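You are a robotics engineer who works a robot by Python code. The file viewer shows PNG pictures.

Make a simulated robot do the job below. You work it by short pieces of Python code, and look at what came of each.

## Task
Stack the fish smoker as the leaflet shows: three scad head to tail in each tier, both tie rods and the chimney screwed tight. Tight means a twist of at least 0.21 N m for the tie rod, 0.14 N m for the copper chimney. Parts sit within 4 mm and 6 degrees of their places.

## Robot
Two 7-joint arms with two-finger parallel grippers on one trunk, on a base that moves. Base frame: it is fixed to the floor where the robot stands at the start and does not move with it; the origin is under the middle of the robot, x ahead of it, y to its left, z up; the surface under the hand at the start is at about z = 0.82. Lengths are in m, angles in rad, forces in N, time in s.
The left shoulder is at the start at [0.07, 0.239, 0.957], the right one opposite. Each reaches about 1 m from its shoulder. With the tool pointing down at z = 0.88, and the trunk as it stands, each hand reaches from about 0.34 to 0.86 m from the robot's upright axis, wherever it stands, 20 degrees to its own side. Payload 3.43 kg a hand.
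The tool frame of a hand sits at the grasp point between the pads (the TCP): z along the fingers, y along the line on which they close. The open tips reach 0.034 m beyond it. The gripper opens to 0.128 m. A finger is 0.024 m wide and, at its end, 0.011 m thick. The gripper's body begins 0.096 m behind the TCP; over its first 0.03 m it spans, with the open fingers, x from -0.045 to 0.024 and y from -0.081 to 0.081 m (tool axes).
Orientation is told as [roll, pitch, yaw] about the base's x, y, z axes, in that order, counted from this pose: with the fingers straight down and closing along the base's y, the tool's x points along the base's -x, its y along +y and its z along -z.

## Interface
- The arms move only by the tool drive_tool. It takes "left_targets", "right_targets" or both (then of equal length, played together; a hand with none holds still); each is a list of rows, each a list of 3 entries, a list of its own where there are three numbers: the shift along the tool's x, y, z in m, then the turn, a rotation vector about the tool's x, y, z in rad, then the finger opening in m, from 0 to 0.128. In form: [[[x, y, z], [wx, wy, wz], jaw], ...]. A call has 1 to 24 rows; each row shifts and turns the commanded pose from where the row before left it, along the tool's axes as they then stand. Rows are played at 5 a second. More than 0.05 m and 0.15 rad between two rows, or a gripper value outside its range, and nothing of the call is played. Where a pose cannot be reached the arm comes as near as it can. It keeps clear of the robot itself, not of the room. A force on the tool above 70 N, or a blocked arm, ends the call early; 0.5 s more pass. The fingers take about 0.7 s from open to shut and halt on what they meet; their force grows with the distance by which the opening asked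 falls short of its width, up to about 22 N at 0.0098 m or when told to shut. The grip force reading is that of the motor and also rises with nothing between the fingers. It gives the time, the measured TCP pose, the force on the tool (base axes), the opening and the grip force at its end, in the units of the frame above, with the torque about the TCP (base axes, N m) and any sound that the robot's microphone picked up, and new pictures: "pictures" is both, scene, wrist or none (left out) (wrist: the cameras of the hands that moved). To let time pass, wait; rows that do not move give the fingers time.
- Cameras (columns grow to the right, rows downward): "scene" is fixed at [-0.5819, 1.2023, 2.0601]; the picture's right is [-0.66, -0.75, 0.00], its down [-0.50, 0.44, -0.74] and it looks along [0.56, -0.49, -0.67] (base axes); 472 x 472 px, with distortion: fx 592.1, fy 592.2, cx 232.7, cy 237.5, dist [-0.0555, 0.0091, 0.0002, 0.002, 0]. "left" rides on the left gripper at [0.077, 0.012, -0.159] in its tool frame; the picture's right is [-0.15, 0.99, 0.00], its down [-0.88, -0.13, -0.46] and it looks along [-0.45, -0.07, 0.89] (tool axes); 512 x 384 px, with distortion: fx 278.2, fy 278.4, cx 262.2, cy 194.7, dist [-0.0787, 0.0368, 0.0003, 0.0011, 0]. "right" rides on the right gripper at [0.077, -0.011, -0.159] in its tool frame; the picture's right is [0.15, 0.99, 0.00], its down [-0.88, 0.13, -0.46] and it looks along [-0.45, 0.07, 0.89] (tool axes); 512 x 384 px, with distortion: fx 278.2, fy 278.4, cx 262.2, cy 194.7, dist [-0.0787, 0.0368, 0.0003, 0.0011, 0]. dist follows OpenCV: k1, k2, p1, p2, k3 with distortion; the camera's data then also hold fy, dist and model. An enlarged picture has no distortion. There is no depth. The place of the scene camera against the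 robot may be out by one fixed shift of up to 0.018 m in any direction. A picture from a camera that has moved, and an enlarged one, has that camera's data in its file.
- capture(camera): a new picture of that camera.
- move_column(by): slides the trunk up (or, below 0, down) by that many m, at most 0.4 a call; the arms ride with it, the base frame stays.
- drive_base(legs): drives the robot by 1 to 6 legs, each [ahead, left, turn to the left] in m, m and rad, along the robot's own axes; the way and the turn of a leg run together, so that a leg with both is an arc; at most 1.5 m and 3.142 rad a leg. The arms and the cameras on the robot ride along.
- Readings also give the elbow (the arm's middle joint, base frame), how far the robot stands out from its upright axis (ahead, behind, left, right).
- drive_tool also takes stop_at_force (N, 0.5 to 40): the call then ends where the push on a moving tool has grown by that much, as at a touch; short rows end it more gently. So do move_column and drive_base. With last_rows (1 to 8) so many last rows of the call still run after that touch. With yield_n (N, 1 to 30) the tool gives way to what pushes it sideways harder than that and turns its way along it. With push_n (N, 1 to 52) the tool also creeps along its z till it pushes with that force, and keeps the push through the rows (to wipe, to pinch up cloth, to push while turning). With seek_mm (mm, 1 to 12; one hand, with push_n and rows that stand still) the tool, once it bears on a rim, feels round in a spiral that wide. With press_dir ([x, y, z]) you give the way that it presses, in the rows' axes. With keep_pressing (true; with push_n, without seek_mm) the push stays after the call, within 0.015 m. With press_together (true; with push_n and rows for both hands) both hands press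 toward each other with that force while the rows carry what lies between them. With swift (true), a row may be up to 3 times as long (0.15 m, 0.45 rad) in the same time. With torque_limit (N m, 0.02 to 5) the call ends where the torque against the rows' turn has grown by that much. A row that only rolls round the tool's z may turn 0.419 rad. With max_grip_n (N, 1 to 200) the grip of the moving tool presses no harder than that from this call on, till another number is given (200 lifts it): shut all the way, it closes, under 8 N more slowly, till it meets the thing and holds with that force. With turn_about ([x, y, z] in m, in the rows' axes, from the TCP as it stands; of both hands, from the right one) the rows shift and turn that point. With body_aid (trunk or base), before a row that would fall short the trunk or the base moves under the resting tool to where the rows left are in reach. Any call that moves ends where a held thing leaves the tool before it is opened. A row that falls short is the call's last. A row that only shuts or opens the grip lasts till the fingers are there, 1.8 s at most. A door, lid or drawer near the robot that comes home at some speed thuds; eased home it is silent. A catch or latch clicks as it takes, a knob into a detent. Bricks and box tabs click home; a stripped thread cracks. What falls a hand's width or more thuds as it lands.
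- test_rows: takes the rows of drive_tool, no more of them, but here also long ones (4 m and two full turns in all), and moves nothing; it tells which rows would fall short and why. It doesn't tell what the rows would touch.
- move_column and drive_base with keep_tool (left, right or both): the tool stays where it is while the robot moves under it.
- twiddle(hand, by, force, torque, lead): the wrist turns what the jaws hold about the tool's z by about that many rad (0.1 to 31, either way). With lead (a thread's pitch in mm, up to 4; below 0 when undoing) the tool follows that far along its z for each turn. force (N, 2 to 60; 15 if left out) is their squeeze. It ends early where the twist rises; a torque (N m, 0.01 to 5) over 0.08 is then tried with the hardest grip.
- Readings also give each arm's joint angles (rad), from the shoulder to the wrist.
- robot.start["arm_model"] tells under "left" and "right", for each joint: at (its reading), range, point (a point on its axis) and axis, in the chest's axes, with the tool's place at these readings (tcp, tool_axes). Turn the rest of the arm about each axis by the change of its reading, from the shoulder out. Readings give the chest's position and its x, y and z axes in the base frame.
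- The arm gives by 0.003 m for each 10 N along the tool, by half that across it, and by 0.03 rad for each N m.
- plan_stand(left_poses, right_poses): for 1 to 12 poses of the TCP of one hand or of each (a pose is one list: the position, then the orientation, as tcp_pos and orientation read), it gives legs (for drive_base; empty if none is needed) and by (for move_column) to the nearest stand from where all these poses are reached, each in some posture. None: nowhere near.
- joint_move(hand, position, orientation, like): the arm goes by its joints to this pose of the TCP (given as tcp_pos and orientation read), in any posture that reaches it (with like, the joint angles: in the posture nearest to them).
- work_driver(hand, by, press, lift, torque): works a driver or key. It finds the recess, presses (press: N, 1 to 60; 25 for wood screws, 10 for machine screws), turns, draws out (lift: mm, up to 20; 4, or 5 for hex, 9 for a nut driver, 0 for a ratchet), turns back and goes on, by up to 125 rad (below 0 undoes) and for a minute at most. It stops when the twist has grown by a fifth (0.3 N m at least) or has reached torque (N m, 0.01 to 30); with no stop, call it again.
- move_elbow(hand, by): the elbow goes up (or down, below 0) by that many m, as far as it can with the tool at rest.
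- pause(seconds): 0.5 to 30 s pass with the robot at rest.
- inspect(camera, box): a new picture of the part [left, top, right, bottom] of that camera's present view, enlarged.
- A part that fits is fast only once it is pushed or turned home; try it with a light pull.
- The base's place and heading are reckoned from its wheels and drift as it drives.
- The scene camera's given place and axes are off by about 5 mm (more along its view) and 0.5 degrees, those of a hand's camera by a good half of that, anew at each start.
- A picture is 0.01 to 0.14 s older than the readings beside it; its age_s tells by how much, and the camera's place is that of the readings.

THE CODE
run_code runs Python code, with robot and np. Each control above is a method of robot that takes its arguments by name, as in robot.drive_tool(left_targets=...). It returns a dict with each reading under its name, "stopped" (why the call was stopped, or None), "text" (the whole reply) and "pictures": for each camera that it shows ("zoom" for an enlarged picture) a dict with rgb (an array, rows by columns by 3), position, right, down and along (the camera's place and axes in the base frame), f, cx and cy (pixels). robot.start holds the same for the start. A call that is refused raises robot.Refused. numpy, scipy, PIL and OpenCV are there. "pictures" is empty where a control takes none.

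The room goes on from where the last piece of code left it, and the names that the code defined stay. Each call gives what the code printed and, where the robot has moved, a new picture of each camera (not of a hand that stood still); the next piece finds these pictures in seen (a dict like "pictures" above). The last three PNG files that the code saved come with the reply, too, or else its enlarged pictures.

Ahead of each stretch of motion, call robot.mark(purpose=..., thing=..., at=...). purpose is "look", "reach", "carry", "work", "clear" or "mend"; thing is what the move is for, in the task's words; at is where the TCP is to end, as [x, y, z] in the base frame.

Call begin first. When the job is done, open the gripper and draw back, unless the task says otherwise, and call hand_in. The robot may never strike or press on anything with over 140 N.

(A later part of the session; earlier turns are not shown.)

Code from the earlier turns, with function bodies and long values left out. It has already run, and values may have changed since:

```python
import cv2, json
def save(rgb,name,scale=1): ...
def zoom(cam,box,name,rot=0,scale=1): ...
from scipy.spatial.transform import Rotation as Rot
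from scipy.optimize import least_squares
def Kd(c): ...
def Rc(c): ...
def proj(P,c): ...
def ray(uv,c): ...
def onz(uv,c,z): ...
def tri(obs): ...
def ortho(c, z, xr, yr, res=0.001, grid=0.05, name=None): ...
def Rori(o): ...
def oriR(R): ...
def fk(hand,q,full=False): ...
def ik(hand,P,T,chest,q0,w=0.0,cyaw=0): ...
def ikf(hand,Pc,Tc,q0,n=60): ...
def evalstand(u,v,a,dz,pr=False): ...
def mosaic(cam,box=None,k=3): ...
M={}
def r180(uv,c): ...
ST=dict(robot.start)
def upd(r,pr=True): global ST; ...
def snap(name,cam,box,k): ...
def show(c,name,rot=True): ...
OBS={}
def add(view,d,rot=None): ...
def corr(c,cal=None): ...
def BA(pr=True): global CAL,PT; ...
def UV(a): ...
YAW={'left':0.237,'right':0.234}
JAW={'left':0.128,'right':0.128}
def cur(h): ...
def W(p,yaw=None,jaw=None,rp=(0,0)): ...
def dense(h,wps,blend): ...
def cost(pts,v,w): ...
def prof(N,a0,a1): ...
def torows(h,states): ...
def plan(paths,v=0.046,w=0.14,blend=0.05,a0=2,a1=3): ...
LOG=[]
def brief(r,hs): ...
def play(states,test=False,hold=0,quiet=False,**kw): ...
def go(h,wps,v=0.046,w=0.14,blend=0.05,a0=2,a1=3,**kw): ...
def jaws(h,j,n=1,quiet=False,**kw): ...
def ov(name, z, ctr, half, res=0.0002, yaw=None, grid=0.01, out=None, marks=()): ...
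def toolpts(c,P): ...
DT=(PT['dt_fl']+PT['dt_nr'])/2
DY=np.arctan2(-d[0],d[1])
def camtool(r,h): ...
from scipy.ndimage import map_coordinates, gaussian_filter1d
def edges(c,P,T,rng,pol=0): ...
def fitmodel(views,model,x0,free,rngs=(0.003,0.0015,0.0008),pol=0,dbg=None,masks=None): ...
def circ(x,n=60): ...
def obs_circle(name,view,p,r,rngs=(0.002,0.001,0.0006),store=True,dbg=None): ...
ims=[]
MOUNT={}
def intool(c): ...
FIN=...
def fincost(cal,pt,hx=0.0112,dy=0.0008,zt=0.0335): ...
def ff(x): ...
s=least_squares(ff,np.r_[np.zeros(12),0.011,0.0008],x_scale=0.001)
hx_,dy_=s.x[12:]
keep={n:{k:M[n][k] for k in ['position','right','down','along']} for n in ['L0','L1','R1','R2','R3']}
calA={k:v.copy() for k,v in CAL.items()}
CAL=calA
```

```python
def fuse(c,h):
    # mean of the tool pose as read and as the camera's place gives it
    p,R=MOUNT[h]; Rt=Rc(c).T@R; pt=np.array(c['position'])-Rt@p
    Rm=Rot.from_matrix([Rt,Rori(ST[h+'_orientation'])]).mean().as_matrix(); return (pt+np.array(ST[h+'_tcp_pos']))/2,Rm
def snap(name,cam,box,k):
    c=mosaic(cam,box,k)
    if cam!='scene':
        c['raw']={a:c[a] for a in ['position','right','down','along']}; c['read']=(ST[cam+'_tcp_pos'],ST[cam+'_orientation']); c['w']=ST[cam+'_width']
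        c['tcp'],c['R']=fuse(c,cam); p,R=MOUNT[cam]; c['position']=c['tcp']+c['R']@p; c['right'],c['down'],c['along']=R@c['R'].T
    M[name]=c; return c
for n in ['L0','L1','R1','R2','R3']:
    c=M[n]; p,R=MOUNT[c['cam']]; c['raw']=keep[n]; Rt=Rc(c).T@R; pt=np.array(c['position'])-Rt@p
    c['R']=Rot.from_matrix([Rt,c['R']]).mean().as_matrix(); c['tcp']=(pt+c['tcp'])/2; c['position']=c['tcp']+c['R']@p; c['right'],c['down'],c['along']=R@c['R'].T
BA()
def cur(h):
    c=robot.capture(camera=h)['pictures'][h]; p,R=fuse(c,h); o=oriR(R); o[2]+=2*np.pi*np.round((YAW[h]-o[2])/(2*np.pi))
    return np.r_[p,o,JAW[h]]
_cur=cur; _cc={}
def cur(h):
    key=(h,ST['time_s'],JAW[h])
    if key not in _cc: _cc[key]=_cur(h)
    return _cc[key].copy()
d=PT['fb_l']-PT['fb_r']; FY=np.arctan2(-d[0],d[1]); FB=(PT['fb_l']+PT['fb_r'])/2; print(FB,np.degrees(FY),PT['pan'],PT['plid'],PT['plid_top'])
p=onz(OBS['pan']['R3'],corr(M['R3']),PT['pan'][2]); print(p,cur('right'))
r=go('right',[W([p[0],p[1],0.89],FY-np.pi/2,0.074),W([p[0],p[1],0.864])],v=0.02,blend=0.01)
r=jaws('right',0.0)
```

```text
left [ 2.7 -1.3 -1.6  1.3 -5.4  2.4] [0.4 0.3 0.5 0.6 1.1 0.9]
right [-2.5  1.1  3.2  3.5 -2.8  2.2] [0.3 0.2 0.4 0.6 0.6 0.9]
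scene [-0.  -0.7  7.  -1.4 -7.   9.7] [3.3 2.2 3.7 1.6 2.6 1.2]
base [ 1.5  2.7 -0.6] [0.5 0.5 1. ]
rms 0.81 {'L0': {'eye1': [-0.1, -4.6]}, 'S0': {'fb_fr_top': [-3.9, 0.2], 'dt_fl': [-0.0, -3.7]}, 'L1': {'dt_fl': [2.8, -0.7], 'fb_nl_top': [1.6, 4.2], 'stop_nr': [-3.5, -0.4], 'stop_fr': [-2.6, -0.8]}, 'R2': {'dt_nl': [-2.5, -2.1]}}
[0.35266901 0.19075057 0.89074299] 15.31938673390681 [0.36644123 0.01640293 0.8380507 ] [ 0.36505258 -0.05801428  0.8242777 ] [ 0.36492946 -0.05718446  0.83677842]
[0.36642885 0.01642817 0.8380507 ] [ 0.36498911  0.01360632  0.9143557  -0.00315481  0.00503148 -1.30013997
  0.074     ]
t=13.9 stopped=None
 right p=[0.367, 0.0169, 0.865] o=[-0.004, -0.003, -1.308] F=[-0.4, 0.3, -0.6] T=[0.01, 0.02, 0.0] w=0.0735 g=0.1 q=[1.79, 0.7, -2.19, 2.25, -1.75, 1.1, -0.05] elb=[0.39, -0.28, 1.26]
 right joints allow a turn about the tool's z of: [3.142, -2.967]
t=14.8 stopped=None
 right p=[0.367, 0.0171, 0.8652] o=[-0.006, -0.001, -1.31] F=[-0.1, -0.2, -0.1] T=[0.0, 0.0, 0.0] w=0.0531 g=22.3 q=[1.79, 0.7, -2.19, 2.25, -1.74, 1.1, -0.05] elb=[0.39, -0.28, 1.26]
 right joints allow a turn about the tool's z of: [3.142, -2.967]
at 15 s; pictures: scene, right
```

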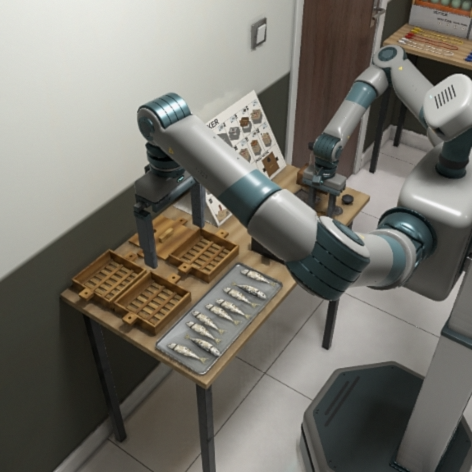

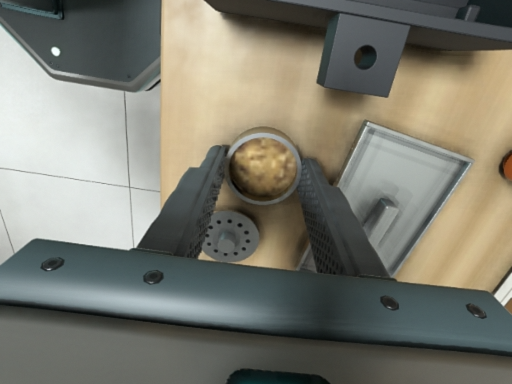

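```python
c=snap('R4','right',[170,0,490,255],3)
x,e,fr=fitmodel(['R4'],circ,np.r_[PT['pan'],0.027],[0,1,3]); print(x,e,fr)
pan_t=c['R'].T@(x[:3]-c['tcp']); print('pan in tool',pan_t)
p0=cur('right')[:3]; Rg=Rori([0,0,FY-np.pi/2]); off=Rg@pan_t; tg=np.array([FB[0]-off[0],FB[1]-off[1],0.886])
robot.mark(purpose='carry',thing='chip pan',at=[tg[0],tg[1],0.868])
r=go('right',[W([p0[0],p0[1],0.975],FY-np.pi/2),W([tg[0],tg[1],0.975]),W(tg)],v=0.04,blend=0.04)
c=snap('R5','right',[130,0,450,255],3); show(c,'a.png')
```

```text
[0.36673527 0.01660901 0.8380507  0.02738237] 0.2064901696411633 0.9491525423728814
pan in tool [ 0.00039992 -0.00012089  0.02659834]
t=17.6 stopped=None
 right p=[0.3518, 0.1916, 0.8842] o=[0.004, 0.003, -1.302] F=[-0.2, 0.4, 0.2] T=[0.01, -0.01, -0.02] w=0.0531 g=21.5 q=[1.78, 0.26, -2.08, 2.03, -1.58, 1.08, 0.11] elb=[0.43, -0.1, 1.28]
 right joints allow a turn about the tool's z of: [2.793, -2.967]
at 18 s; pictures: scene, right, a.png
```

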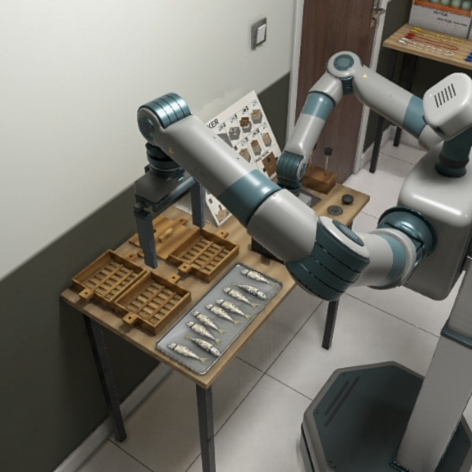

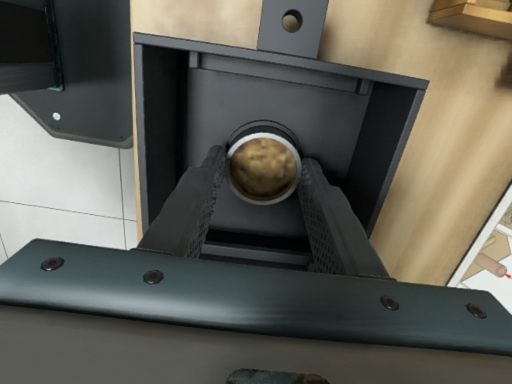

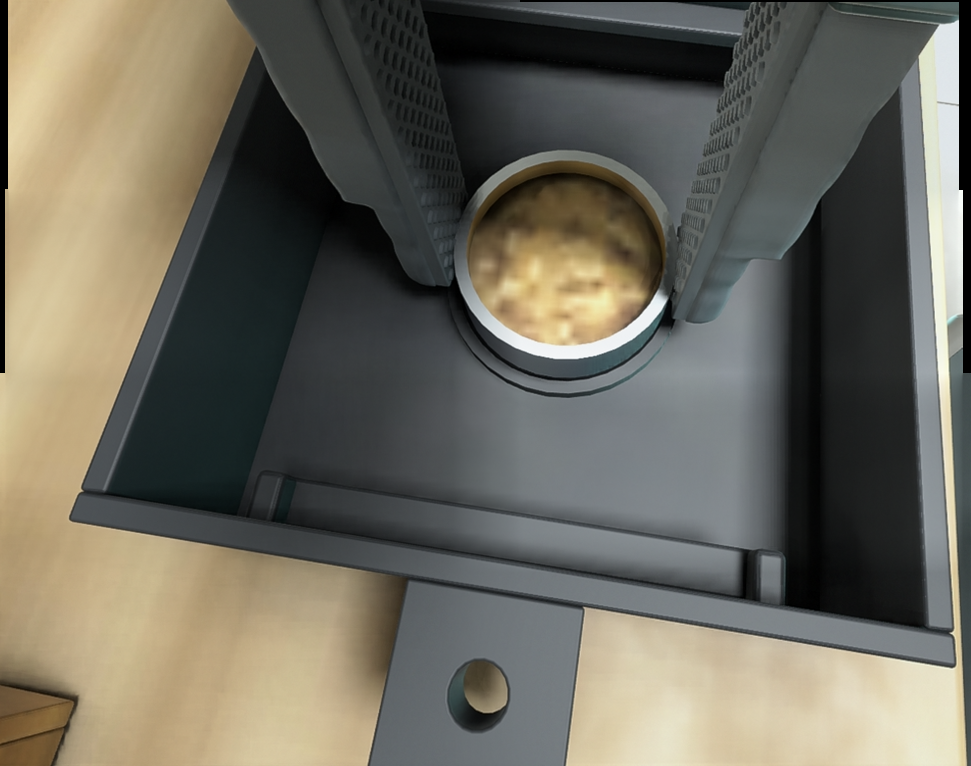

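```python
def segs(lst,step=0.003,trim=0.0015):
    P=[];T=[]
    for a,b,*n in lst:
        a=np.array(a,float); b=np.array(b,float); L=np.linalg.norm(b-a); t=(b-a)/L; n=n[0] if n else 8
        s=np.linspace(trim,L-trim,n); P.append(a+s[:,None]*t); T.append(np.tile(t,(n,1)))
    return np.vstack(P),np.vstack(T)
def place(x,P,T):
    R=Rot.from_euler('z',x[3]).as_matrix()@Rot.from_rotvec([x[4],x[5],0]).as_matrix(); return x[:3]+P@R.T,T@R.T
def boxmodel(x,inner=True):
    # x: cx,cy,ztop,yaw,tilt_u,tilt_v, hu,hv, hole spacing/2, lug half width, lug end, hole r, wall
    hu,hv,hs,lw,le,hr,wl=x[6:13]; L=[]
    for s in (1,-1):
        L+=[((s*hu,-hv,0),(s*hu,hv,0),30),((lw,s*hv,0),(hu,s*hv,0),12),((-lw,s*hv,0),(-hu,s*hv,0),12),((-lw,s*le,0),(lw,s*le,0),8),((lw,s*hv,0),(lw,s*le,0),8),((-lw,s*hv,0),(-lw,s*le,0),8)]
        if inner: L+=[((s*(hu-wl),-hv+wl,0),(s*(hu-wl),hv-wl,0),20),((-hu+wl,s*(hv-wl),0),(hu-wl,s*(hv-wl),0),20)]
    P,T=segs(L)
    for s in (1,-1):
        p,t=circ(np.array([0,s*hs,0,hr]),20); P=np.r_[P,p]; T=np.r_[T,t]
    return place(x,P,T)
def nofing(c,margin=0.002):
    # mask: points hidden by the fingers or the gripper body
    w=c.get('w',0.128)/2; polys=[]
    for s in (1,-1):
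        for (z0,z1,t) in [(0.034+margin,0.0,0.012),(0.0,-0.1,0.021)]:
            Q=[[x,s*y,z] for x in(-0.012-margin,0.012+margin) for y in (w-margin*0.5,w+t+margin) for z in (z0,z1)]
            polys.append(cv2.convexHull(proj(toolpts(c,Q),c).astype(np.float32)))
    def m(P,cc):
        uv=proj(P,cc); ok=np.array([all(cv2.pointPolygonTest(pl,(float(a),float(b)),False)<0 for pl in polys) for a,b in uv])
        d=(P-cc['position'])@c['R']; return ok&(-d[:,0]/d[:,2]<0.80)
    return m
def fit(views,model,x0,free,rngs=(0.002,0.001,0.0006),dbg=None,extra=None,pol=0):
    ms=[]
    for v in views:
        if M[v]['cam']=='scene': ms.append(extra)
        else:
            m0=nofing(corr(M[v])); ms.append(m0 if extra is None else (lambda P,c,m0=m0: m0(P,c)&extra(P,c)))
    return fitmodel(views,model,x0,free,rngs,dbg=dbg,masks=ms,pol=pol)
xfb=np.r_[FB,FY,0,0,0.075,0.0775,0.0922,0.015,0.1068,0.0047,0.0045]
xfb,e,fr=fit(['R2','L1','R5','R3'],boxmodel,xfb,[0,1,2,3,6,7,8,9,10,11,12]); print(xfb.round(4),np.degrees(xfb[3]),e,fr)
for v in ['R2','L1','R3','R5']:
    x,e,fr=fit([v],boxmodel,xfb,[0,1,3] if v=='R3' else [0,1,2,3],dbg='a.png' if v=='R5' else None); print(v,x[:4].round(4),round(np.degrees(x[3]),2),round(e,2),round(fr,2))
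c=M['R5']; p=c['tcp']+c['R']@pan_t
xp,e,fr=fit(['R5'],circ,np.r_[p,0.027],[0,1,3]); print(p,xp,e,fr)
```

```text
[0.3525 0.1907 0.8906 0.269  0.     0.     0.0749 0.0772 0.0922 0.0149
 0.1066 0.0048 0.0043] 15.411159376522702 0.2798791001339343 0.8562962962962963
R2 [0.3526 0.1911 0.8912 0.2688] 15.4 0.26 0.91
L1 [0.353  0.1901 0.8896 0.2695] 15.44 0.25 1.0
R3 [0.3524 0.1907 0.8906 0.2698] 15.46 0.38 0.8
R5 [0.3519 0.1905 0.89   0.2676] 15.33 0.26 0.9
[0.3509599  0.19186966 0.85738092] [0.35101601 0.19188192 0.85738092 0.02739583] 0.0908751372847149 1.0
at 18 s; pictures: a.png
```

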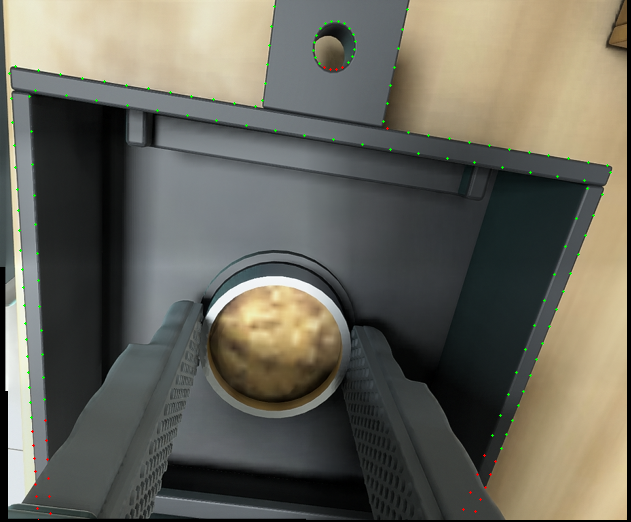

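```python
M['R3']['w']=0.0735
xq,e,fr=fit(['R2','R3'],circ,np.r_[PT['pan'],0.027],[0,1,2,3]); print(xq,e,fr)
xq4,e,fr=fit(['R4'],circ,xq,[0,1,2]); print(xq4,e,fr)
xp,e,fr=fit(['R5'],circ,np.r_[xp[:3],xq[3]],[0,1,2]); print(xp,e,fr)
xl,e,fr=fit(['R3','R4','R2'],circ,np.r_[PT['plid'],0.027],[0,1,2,3]); print('pan lid',xl,e,fr)
xk,e,fr=fit(['R3','R4','R2'],circ,np.r_[PT['plid_top'],0.007],[0,1,2,3],(0.001,0.0006),dbg='a.png'); print('knob',xk,e,fr)
```

```text
[0.36634434 0.01665706 0.838826   0.02714933] 0.03449494043113227 1.0
[0.36651698 0.01721554 0.83962112 0.02714933] 0.08556952854505323 0.9767441860465116
[0.35074856 0.19248972 0.85899637 0.02714933] 0.08724802602472129 1.0
pan lid [ 0.36547554 -0.0603969   0.82041719  0.02785368] 0.25802726590557457 0.9219858156028369
knob [ 0.36511024 -0.05814148  0.83552695  0.00708025] 0.2659536047374027 0.8819444444444444
at 18 s; pictures: a.png
```

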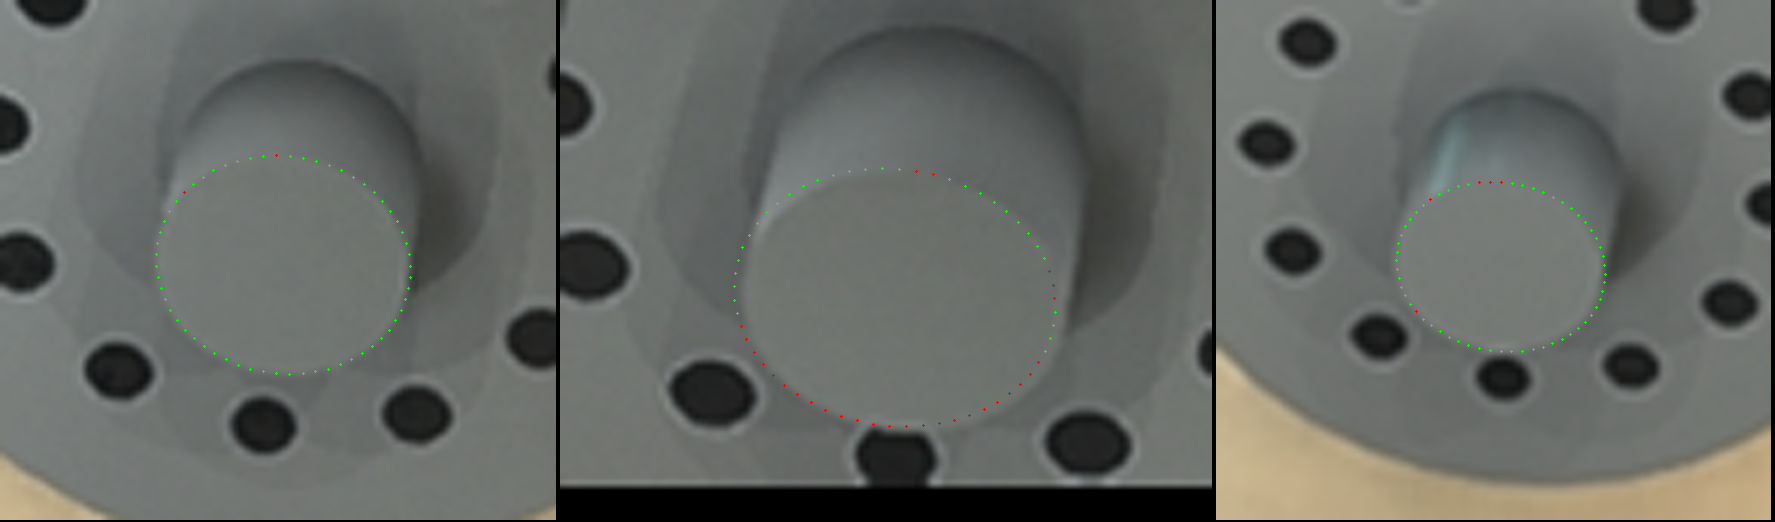

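```python
p=cur('right')[:3]+np.array([0.3520-xp[0],0.1906-xp[1],0])
r=go('right',[W([p[0],p[1],0.879],FY-np.pi/2),W([p[0],p[1],0.863])],v=0.004,blend=0.002,a0=1,a1=1,stop_at_force=3)
c=snap('R6','right',[130,0,450,255],3)
xp,e,fr=fit(['R6'],circ,np.r_[c['tcp']+c['R']@pan_t,xq[3]],[0,1,2]); x,e2,fr2=fit(['R6'],boxmodel,xfb,[0,1,2,3]); print(xp,x[:4],e,e2)
save(np.ascontiguousarray(np.rot90(robot.inspect(camera='right',box=[205,105,325,215])['pictures']['zoom']['rgb'],2)),'a.png',1.5)
```

```text
t=19.5 stopped=stopped in row 7 (right hand): the force on the tool changed by as much as was asked; the commanded pose now lies on the row's line, as far along as the tool got
 right p=[0.3516, 0.1898, 0.8727] o=[0.004, 0.001, -1.302] F=[0.9, 0.5, -0.3] T=[0.0, -0.03, 0.06] w=0.0531 g=21.9 q=[1.76, 0.27, -2.09, 2.02, -1.61, 1.07, 0.12] elb=[0.43, -0.1, 1.27]
 right joints allow a turn about the tool's z of: [2.793, -2.967] | stopped in row 7 (right hand): the force on the tool changed by as much as was asked; the commanded pose now lies on the row's line, as far along as the tool got
[0.35142274 0.19008603 0.84712442 0.02714933] [0.3515343  0.19082152 0.89069727 0.26787001] 0.027041459950811073 0.20526760338127284
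at 19 s; pictures: scene, right, a.png
```

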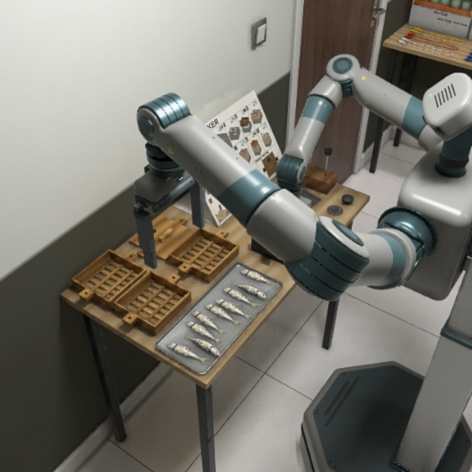

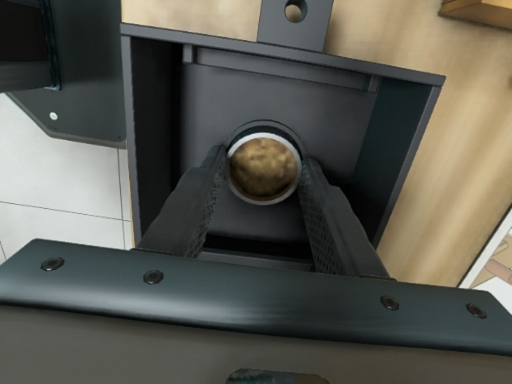

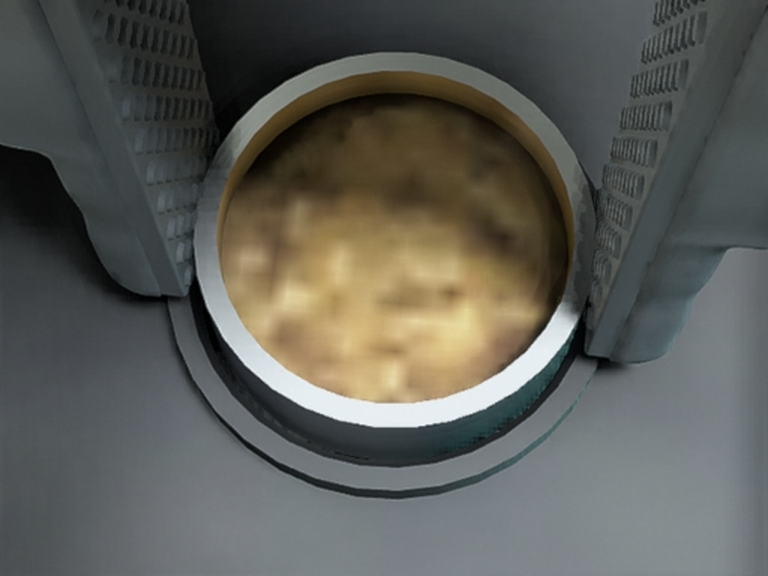

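```python
u,v=UV(xfb[3])
near=lambda P,c:((P-xfb[:3])@v>0.012)|(c['position'][2]>1.2)
xr,e,fr=fit(['R2','R5','R6'],circ,np.r_[xfb[:2],0.8326,0.029],[0,1,2,3],(0.0008,0.0005),extra=near); print('ring inner',xr,e,fr)
def floor(x):
    L=[((s*0.0706,-0.05,0),(s*0.0706,0.05,0),20) for s in (1,-1)]; return place(x,*segs(L))
for z0 in [0.825,0.829]:
    x,e,fr=fit(['R2','R5','R6'],floor,np.r_[xfb[:2],z0,xfb[3],0,0],[2],(0.0015,0.0008)); print('floor',x[2],e,fr)
```

```text
ring inner [0.35285733 0.19057717 0.83300085 0.02901556] 0.10325396708317572 0.8837209302325582
floor 0.8262331844533566 0.3239098261458557 1.0
floor 0.8292977247238342 0.6552198965341228 0.582089552238806
at 19 s; pictures: none, as the robot has not moved
```

```python
p0=cur('right')[:3]
robot.mark(purpose='clear',thing='chip pan',at=[p0[0],p0[1],0.95])
r=jaws('right',0.068,quiet=True)
k=np.array([0.3651,-0.0578,0.862])
robot.mark(purpose='reach',thing='perforated pan lid',at=k.tolist())
r=go('right',[W([p0[0],p0[1],0.96],FY-np.pi/2,0.068),W([k[0],k[1],0.96],None,0.036),W([k[0],k[1],0.875])],blend=0.04)
c=snap('R7','right',[170,60,400,255],3)
xk,e,fr=fit(['R7'],circ,np.r_[k[:2],0.8362,0.007],[0,1],(0.002,0.001,0.0006)); print(xk,e,fr,c['tcp']); show(c,'a.png')
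```

```text
t=23.3 stopped=None
 right p=[0.3643, -0.0578, 0.8725] o=[0.001, -0.001, -1.301] F=[1.0, 0.7, -0.8] T=[0.04, 0.03, 0.0] w=0.0359 g=0.0 q=[1.79, 0.92, -2.18, 2.32, -1.78, 1.17, -0.21] elb=[0.35, -0.37, 1.25]
 right joints allow a turn about the tool's z of: [3.142, -2.793]
[ 0.36355054 -0.05644849  0.8362      0.007     ] 0.16361913567967912 1.0 [ 0.36372622 -0.05811667  0.87208106]
at 23 s; pictures: scene, right, a.png
```

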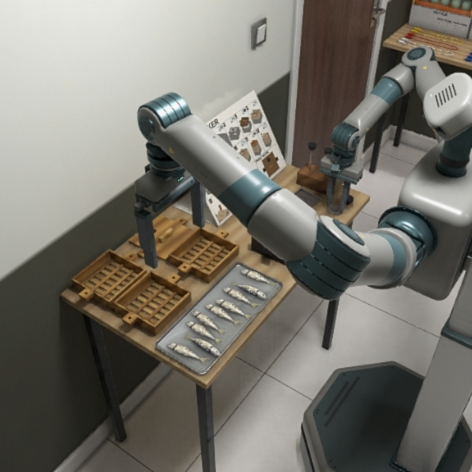

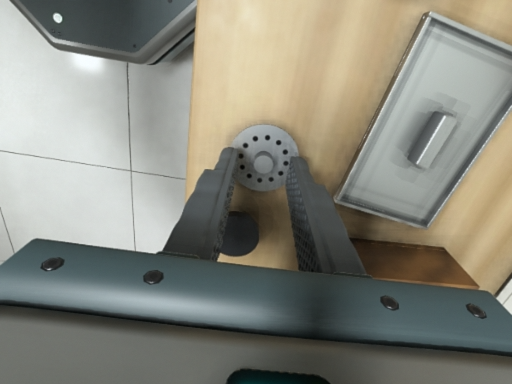

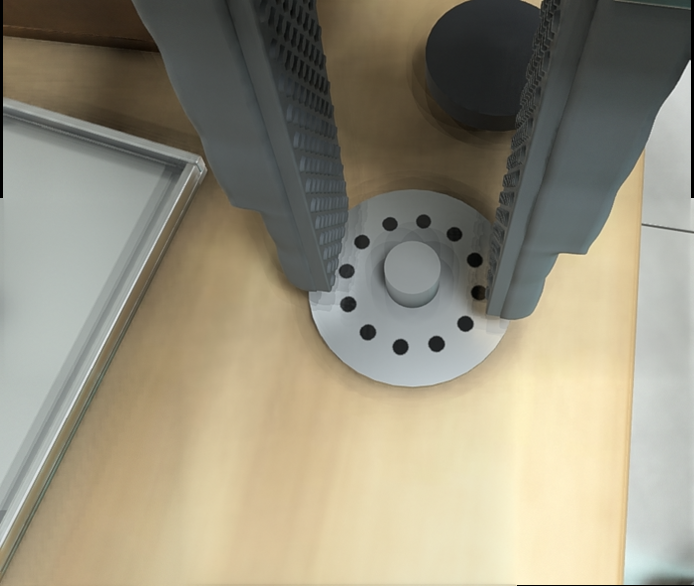

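```python
def disc(x):
    P=[];T=[]
    for i in range(12):
        a=x[3]+i*np.pi/6; p,t=circ(np.r_[x[0]+x[4]*np.cos(a),x[1]+x[4]*np.sin(a),x[2],x[5]],8); P.append(p);T.append(t)
    return np.vstack(P),np.vstack(T)
xd=np.array([0.3651,-0.058,0.8245,FY-0.05,0.0176,0.0018])
xd,e,fr=fit(['R2','R3'],disc,xd,[0,1,2,3,4,5],(0.0015,0.001,0.0006)); print(xd,e,fr)
for v in ['R3','R4','R7']:
    x,e,fr=fit([v],disc,xd,[0,1,2,3],(0.002,0.001,0.0006)); print(v,x[:3],e,fr)
xd7=x
```

```text
[ 0.36495144 -0.05793659  0.82515673  0.24607851  0.01766847  0.00189291] 0.222059390579805 1.0
R3 [ 0.36492057 -0.05765338  0.8256872 ] 0.027006650539701103 1.0
R4 [ 0.36541804 -0.05726615  0.82599054] 0.22420416040219382 1.0
R7 [ 0.36359125 -0.05655099  0.82526938] 0.4675310314998955 1.0
at 23 s; pictures: none, as the robot has not moved
```

```python
r=go('right',[W([xd7[0],xd7[1],0.8620],FY-np.pi/2,0.030)],v=0.01,a0=1,a1=1,quiet=True)
r=jaws('right',0.0)
c=snap('R8','right',[200,100,330,220],3)
x,e,fr=fit(['R8'],disc,xd7,[0,1,2,3]); print(x,e,fr)
lid_t=c['R'].T@(x[:3]-c['tcp']); print(lid_t); xd8=x
if 0.010<ST['right_width']<0.017:
    p0=cur('right')[:3]; off=Rg@lid_t; tg=np.array([0.3522-off[0],0.1905-off[1],0.905])
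    robot.mark(purpose='carry',thing='perforated pan lid',at=[tg[0],tg[1],0.885])
    r=go('right',[W([p0[0],p0[1],0.965],FY-np.pi/2),W([tg[0],tg[1],0.965]),W(tg)],blend=0.04)
    c=snap('R9','right',[130,0,450,255],3); show(c,'a.png')
```

```text
t=25.6 stopped=None
 right p=[0.366, -0.0545, 0.8639] o=[-0.005, 0.002, -1.307] F=[0.4, -1.1, 2.1] T=[-0.04, 0.01, 0.03] w=0.0128 g=21.4 q=[1.76, 0.92, -2.18, 2.3, -1.79, 1.16, -0.2] elb=[0.35, -0.36, 1.24]
 right joints allow a turn about the tool's z of: [3.142, -2.793]
[ 0.3632449  -0.05932377  0.81835127  0.24551116  0.01766847  0.00189291] 0.5912431383420393 0.7058823529411765
[-0.00339838 -0.00353729  0.04524843]
t=29.0 stopped=None
 right p=[0.3551, 0.1934, 0.9049] o=[0.0, -0.003, -1.307] F=[0.7, 0.2, -0.8] T=[-0.01, 0.01, 0.01] w=0.0128 g=22.0 q=[1.78, 0.29, -2.01, 2.02, -1.55, 1.15, 0.09] elb=[0.43, -0.11, 1.28]
 right joints allow a turn about the tool's z of: [3.142, -2.967]
at 29 s; pictures: scene, right, a.png
```

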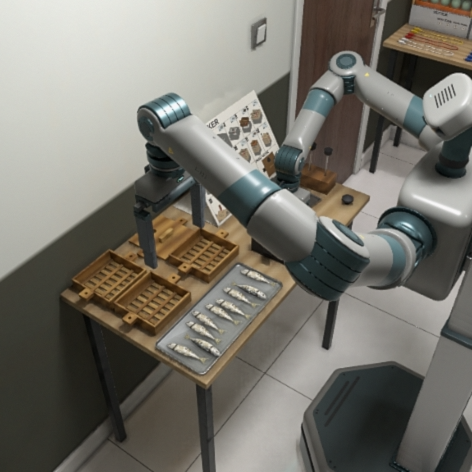

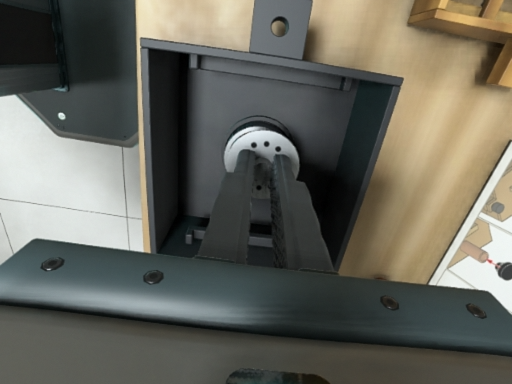

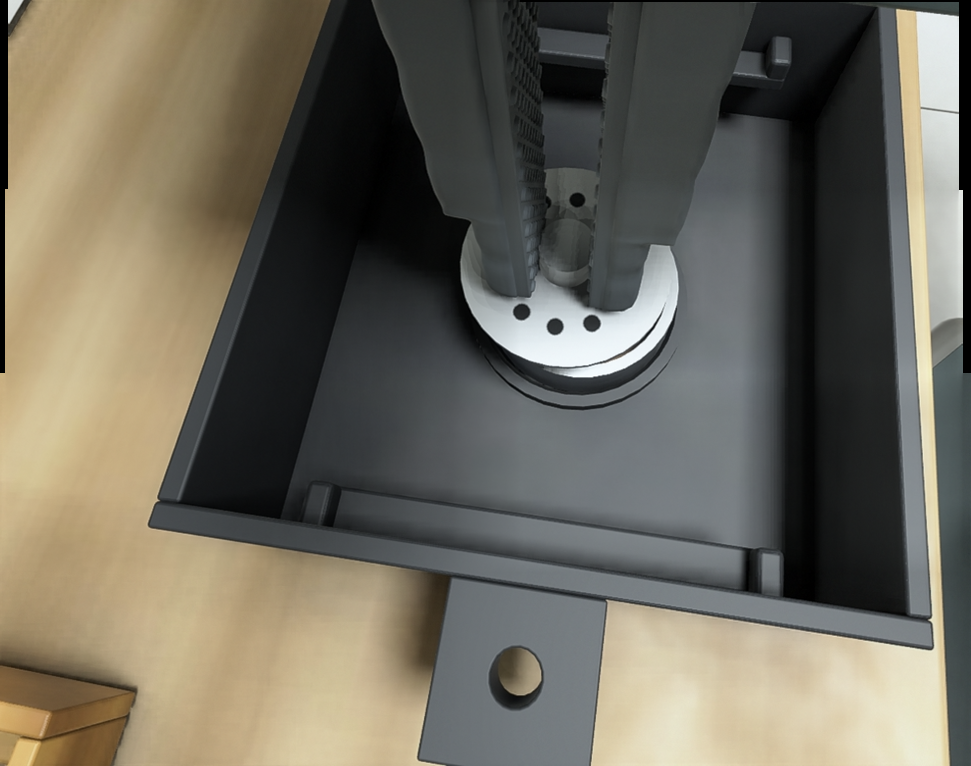

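```python
def disc2(x):
    P,T=disc(x); p,t=circ(np.r_[x[:3],0.0271],80); return np.r_[P,p],np.r_[T,t]
c=corr(M['R9']); zl=c['tcp'][2]-(0.8639-0.8255)
hs=[onz(r180(q,c),c,zl) for q in [(521,311),(555,326),(591,323),(577,199)]]
s=least_squares(lambda y:[np.hypot(h[0]-y[0],h[1]-y[1])-0.01767 for h in hs],c['tcp'][:2]); print(s.x,s.fun)
a=np.arctan2(hs[1][1]-s.x[1],hs[1][0]-s.x[0])
xl,e,fr=fit(['R9'],disc2,np.r_[s.x,zl,a,0.01767,0.0019],[0,1,2,3],(0.001,0.0006),dbg='a.png'); print(xl,e,fr,c['tcp'])
x,e2,fr2=fit(['R9'],boxmodel,xfb,[0,1,2,3]); print('fb',x[:4])
pr=[onz(r180(q,c),c,0.8455) for q in [(678,290),(667,330),(640,358),(600,376),(570,376)]]
s=least_squares(lambda y:[np.hypot(h[0]-y[0],h[1]-y[1])-0.02715 for h in pr],x[:2]); print('pan',s.x,s.fun.round(4))
def arc(x):
    a=np.radians(np.linspace(100,185,30))+xfb[3]; return x[:3]+x[3]*np.c_[np.cos(a),np.sin(a),0*a],np.c_[-np.sin(a),np.cos(a),0*a]
xpan,e,fr=fit(['R9'],arc,np.r_[s.x,0.8455,0.02715],[0,1],(0.0008,0.0005),dbg='b.png'); print(xpan,e,fr)
```

```text
[0.35438373 0.19284894] [7.33095313e-05 1.47266455e-05 7.73424008e-05 1.45215510e-04]
[0.35416539 0.19367289 0.86833201 1.81642093 0.01767    0.0019    ] 0.22402785028607486 0.9452054794520548 [0.35430256 0.19388837 0.90491378]
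fb [0.35161879 0.19044845 0.89117021 0.26894333]
pan [0.35114194 0.18910731] [-0.      0.0001 -0.0002  0.0001 -0.    ]
[0.3512131  0.18907562 0.8455     0.02715   ] 0.17880919343130225 1.0
at 29 s; pictures: a.png, b.png
```

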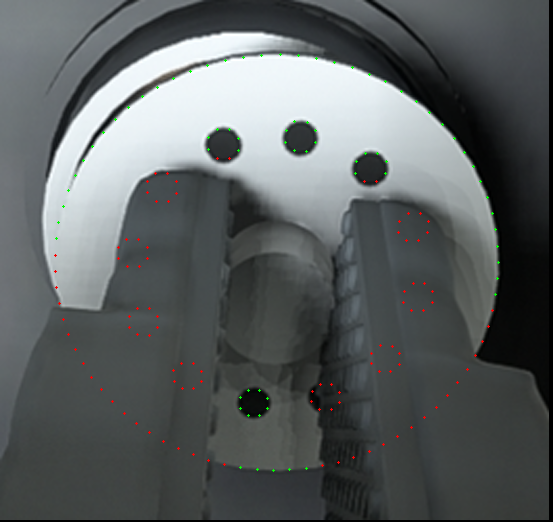

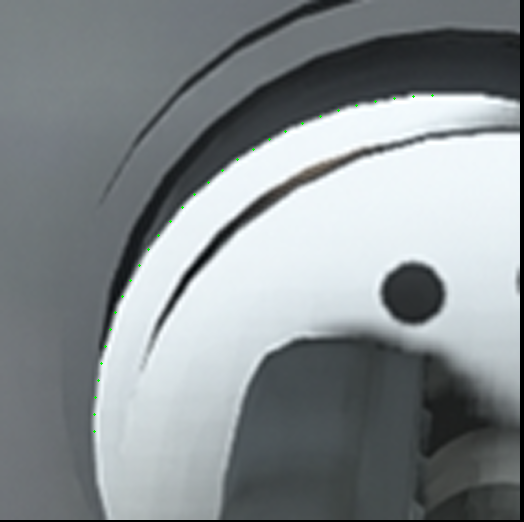

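```python
p=cur('right')[:3]+np.array([-0.0030,-0.0042,0])
r=go('right',[W([p[0],p[1],0.896],FY-np.pi/2),W([p[0],p[1],0.879])],v=0.004,blend=0.002,a0=1,a1=1,stop_at_force=3)
c=snap('R10','right',[130,0,450,255],3)
lid_t=M['R9']['R'].T@(xl[:3]-M['R9']['tcp'])
x1,e,fr=fit(['R10'],disc2,np.r_[c['tcp']+c['R']@lid_t,xl[3:]],[0,1,2,3],(0.001,0.0006)); x,e2,fr2=fit(['R10'],boxmodel,xfb,[0,1,2,3]); print(x1,x[:4],e,e2)
save(np.ascontiguousarray(np.rot90(robot.inspect(camera='right',box=[205,105,325,215])['pictures']['zoom']['rgb'],2)),'a.png',1.5)
```

```text
t=31.0 stopped=stopped in row 8 (right hand): the force on the tool changed by as much as was asked; the commanded pose now lies on the row's line, as far along as the tool got
 right p=[0.3523, 0.1889, 0.8866] o=[-0.001, -0.004, -1.302] F=[0.0, -0.4, 0.9] T=[-0.04, 0.0, 0.0] w=0.0128 g=21.4 q=[1.75, 0.29, -2.02, 2.03, -1.59, 1.14, 0.1] elb=[0.43, -0.11, 1.27]
 right joints allow a turn about the tool's z of: [2.793, -2.967] | stopped in row 8 (right hand): the force on the tool changed by as much as was asked; the commanded pose now lies on the row's line, as far along as the tool got
[0.35183036 0.18900518 0.84961882 1.82425669 0.01767    0.0019    ] [0.35196962 0.19078615 0.89093117 0.26707871] 0.23007606095391395 0.21989761760501753
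at 31 s; pictures: scene, right, a.png
```

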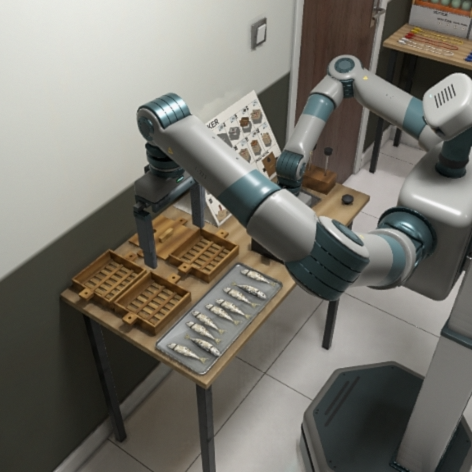

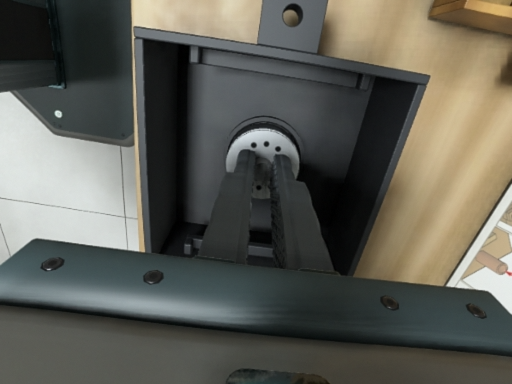

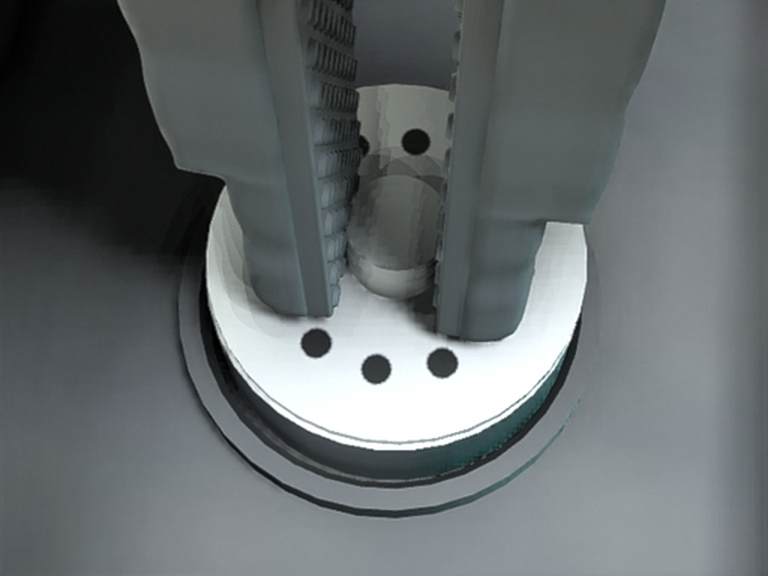

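```python
def rect(x):
    hu,hv=x[6:8]; L=[]
    for s in (1,-1): L+=[((s*hu,-hv,0),(s*hu,hv,0),24),((-hu,s*hv,0),(hu,s*hv,0),16)]
    return place(x,*segs(L))
a=ov('R4',0.8265,DT,(0.055,0.08),0.0002,DY); b=ov('R4',0.8345,DT,(0.055,0.03),0.0002,DY); save(np.hstack([a,b]),'a.png')
a=ov('R10',0.8675,xfb[:3]+v*0 if False else xfb[:3]+UV(xfb[3])[1]*0.066,(0.06,0.015),0.00015,xfb[3],grid=0.005); b=ov('R2',0.8675,xfb[:3]+UV(xfb[3])[1]*0.066,(0.06,0.015),0.00015,xfb[3],grid=0.005); c=ov('R2',0.8675,xfb[:3]-UV(xfb[3])[1]*0.066,(0.06,0.015),0.00015,xfb[3],grid=0.005); d=ov('R3',0.8675,xfb[:3]-UV(xfb[3])[1]*0.066,(0.06,0.015),0.00015,xfb[3],grid=0.005); e=ov('L1',0.8675,xfb[:3]-UV(xfb[3])[1]*0.066,(0.06,0.015),0.00015,xfb[3],grid=0.005)
save(np.hstack([a,b,c,d,e]),'b.png')
print(DT,PT['dt_h'],PT['stop_nr'],PT['dt_fl'],PT['dt_nl'])
```

```text
[0.47137279 0.00678206 0.82539605] [0.47105895 0.00804983 0.83485868] [0.32450694 0.11059883 0.86846147] [0.50830949 0.08439361 0.82778996] [0.41786809 0.07492155 0.82539756]
at 31 s; pictures: a.png, b.png
```

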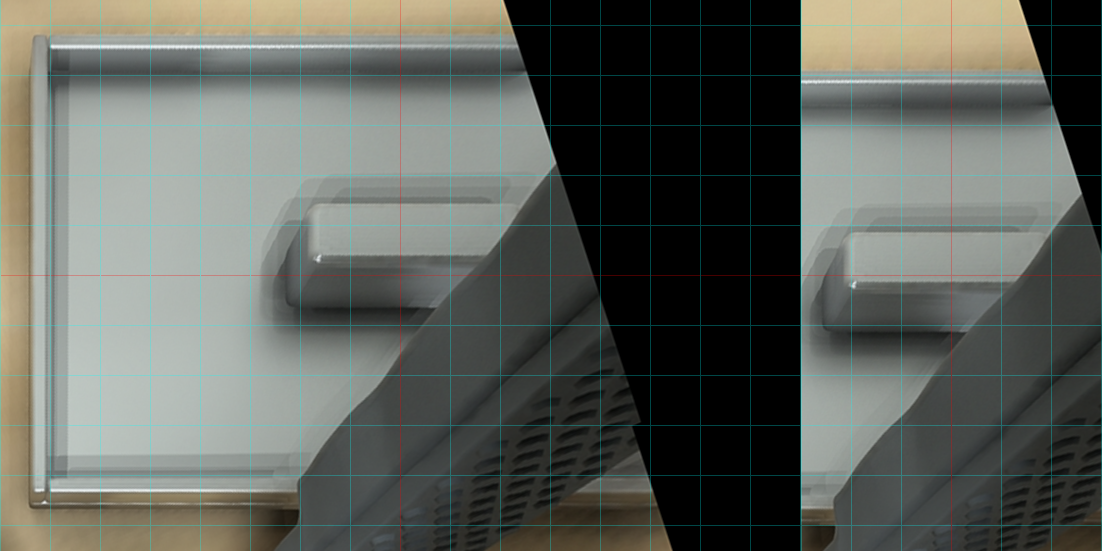

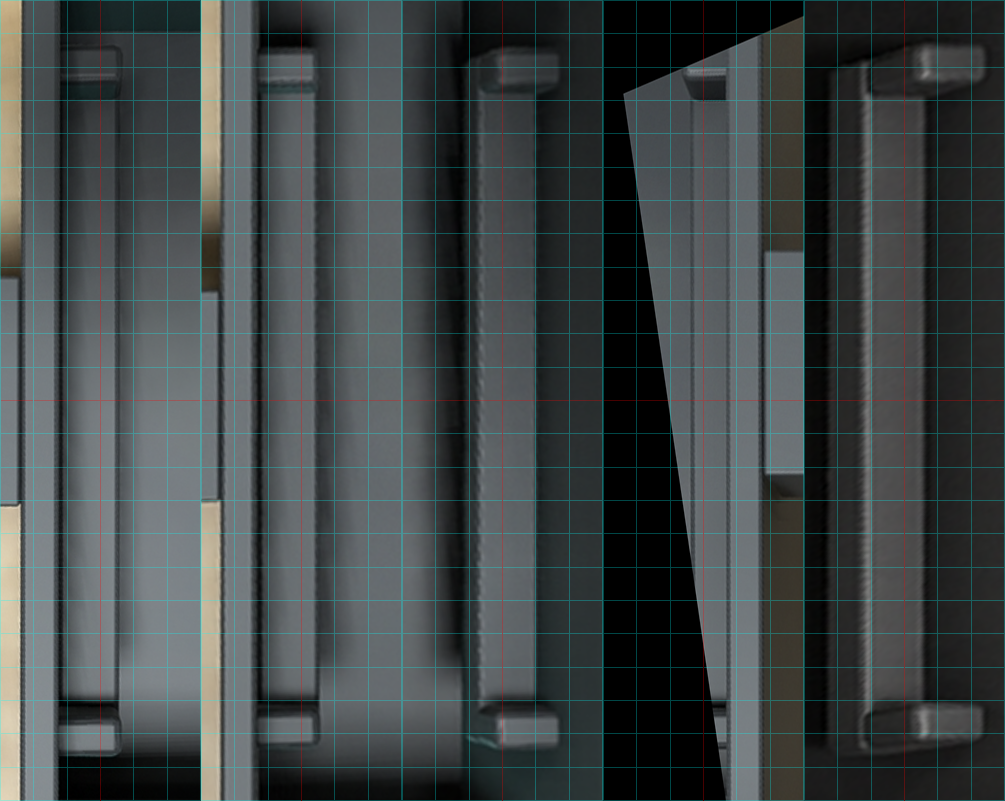

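```python
p0=cur('right')[:3]
robot.mark(purpose='clear',thing='perforated pan lid',at=[p0[0],p0[1],0.95])
r=jaws('right',0.030,quiet=True)
k=np.array([0.471,0.0095,0.862])
robot.mark(purpose='reach',thing='drip tray',at=k.tolist())
r=go('right',[W([p0[0],p0[1],0.96],FY-np.pi/2,0.036),W([k[0],k[1],0.96],DY-np.pi/2,0.04),W([k[0],k[1],0.885])],blend=0.04,a1=4)
c=snap('R11','right',[150,20,400,255],3); show(c,'a.png')
xt,e,fr=fit(['R11','R4','R2','R1'],rect,np.r_[0.471,0.0085,0.8285,DY,0,0,0.045,0.071],[0,1,2,3,6,7],dbg='b.png'); print(xt,e,fr)
```

```text
t=34.2 stopped=None
 right p=[0.4723, 0.0084, 0.8838] o=[-0.002, 0.0, -1.473] F=[0.7, -0.1, 0.2] T=[-0.04, -0.02, -0.01] w=0.0402 g=0.0 q=[1.76, 0.73, -2.09, 1.95, -1.58, 1.15, -0.25] elb=[0.39, -0.29, 1.26]
 right joints allow a turn about the tool's z of: [3.142, -2.618]
[0.47057628 0.0099571  0.82787917 0.09954917 0.         0.
 0.04474034 0.07034846] 0.28103742991179337 0.8306010928961749
at 34 s; pictures: scene, right, a.png
```

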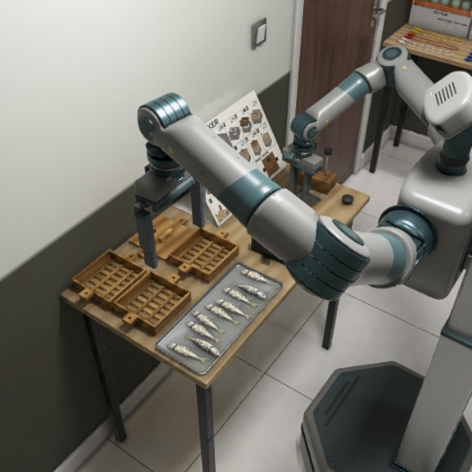

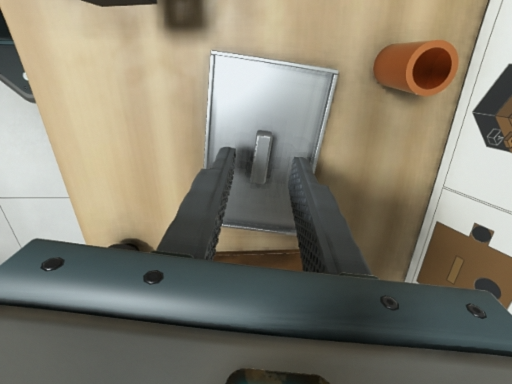

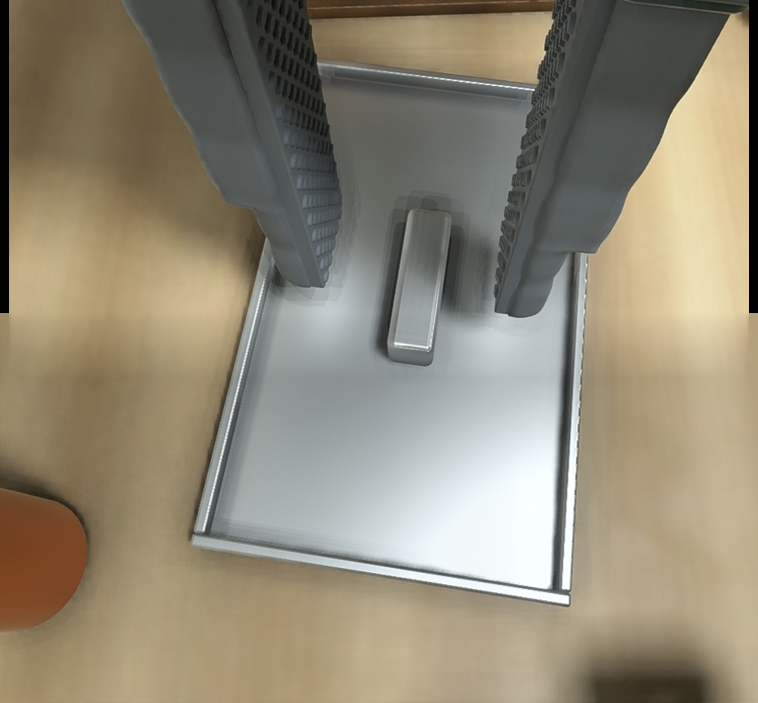

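```python
x11,e,fr=fit(['R11'],rect,xt,[0,1,2,3]); print(x11,e,fr)
r=go('right',[W([x11[0],x11[1],0.868],x11[3]-np.pi/2,0.034),W([x11[0],x11[1],0.8612])],v=0.012,blend=0.005,a0=1,a1=2,quiet=True)
r=jaws('right',0.0)
c=snap('R12','right',[150,20,400,255],3)
x12,e,fr=fit(['R12'],rect,x11,[0,1,2,3],(0.003,0.0015,0.0007)); print(x12,e,fr)
def inhand(c,x): 
    return c['R'].T@(x[:3]-c['tcp']), c['R'].T@Rot.from_euler('z',x[3]).as_matrix()@Rot.from_rotvec([x[4],x[5],0]).as_matrix()
def toolfor(ih,p,yaw):
    # tool pose (position, [roll,pitch,yaw]) that puts the held thing level at p with that yaw
    R=Rot.from_euler('z',yaw).as_matrix()@ih[1].T; return np.array(p)-R@ih[0],oriR(R)
def predict(c,ih,x0):
    x=np.array(x0,float); x[:3]=c['tcp']+c['R']@ih[0]; R=c['R']@ih[1]; x[3]=np.arctan2(R[1,0],R[0,0]); x[4:6]=Rot.from_matrix(Rot.from_euler('z',-x[3]).as_matrix()@R).as_rotvec()[:2]; return x
ih=inhand(c,x12); print(ih)
if 0.008<ST['right_width']<0.014:
    p0=cur('right')[:3]; tg,o=toolfor(ih,[0.3522,0.1906,0.908],xfb[3]); print(tg,o)
    robot.mark(purpose='carry',thing='drip tray',at=[tg[0],tg[1],0.905])
    r=go('right',[W([p0[0],p0[1],0.965]),W([tg[0],tg[1],0.965],o[2]),W(tg,o[2])],blend=0.035,a1=4)
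    c=snap('R13','right',[110,0,450,255],3); show(c,'a.png')
    x13,e,fr=fit(['R13'],rect,predict(c,ih,x12),[0,1,2,3,4,5],dbg='b.png'); x,e2,fr2=fit(['R13'],lambda x:boxmodel(x,False),xfb,[0,1,2,3]); print(x13,e,fr,x[:4],e2,fr2)
```

```text
[0.47097048 0.01001093 0.82698161 0.10056626 0.         0.
 0.04474034 0.07034846] 0.38633487419695894 0.803921568627451
t=36.2 stopped=None
 right p=[0.4717, 0.0121, 0.861] o=[-0.006, 0.003, -1.474] F=[0.1, 0.5, 0.0] T=[0.07, -0.02, 0.01] w=0.0114 g=22.4 q=[1.72, 0.71, -2.1, 1.93, -1.61, 1.13, -0.24] elb=[0.4, -0.29, 1.25]
 right joints allow a turn about the tool's z of: [3.142, -2.618]
[0.47104912 0.0102955  0.82915871 0.0985851  0.         0.
 0.04474034 0.07034846] 0.11607677674931381 0.9583333333333334
(array([-8.61950685e-04, -6.15809812e-05,  3.19582493e-02]), array([[ 3.84558663e-04,  9.99997660e-01,  2.12905813e-03],
       [ 9.99981916e-01, -3.71773037e-04, -6.00243921e-03],
       [-6.00163364e-03,  2.13132792e-03, -9.99979719e-01]]))
[0.35223364 0.19143269 0.93995907] [-0.00600249  0.00212906 -1.30220541]
t=38.7 stopped=None
 right p=[0.3517, 0.1915, 0.9401] o=[0.002, -0.003, -1.304] F=[-0.3, -0.1, -0.8] T=[0.0, 0.0, -0.01] w=0.0114 g=21.8 q=[1.81, 0.3, -1.95, 2.05, -1.5, 1.2, 0.09] elb=[0.42, -0.12, 1.3]
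 right joints allow a turn about the tool's z of: [2.967, -2.967]
[ 0.35146521  0.18969882  0.90904161  0.26577043 -0.01201815  0.01922441
  0.04474034  0.07034846] 0.11589614700298236 1.0 [0.35161736 0.19009134 0.89035735 0.26765228] 0.1671240711733917 0.9166666666666666
at 39 s; pictures: scene, right, a.png, b.png
```

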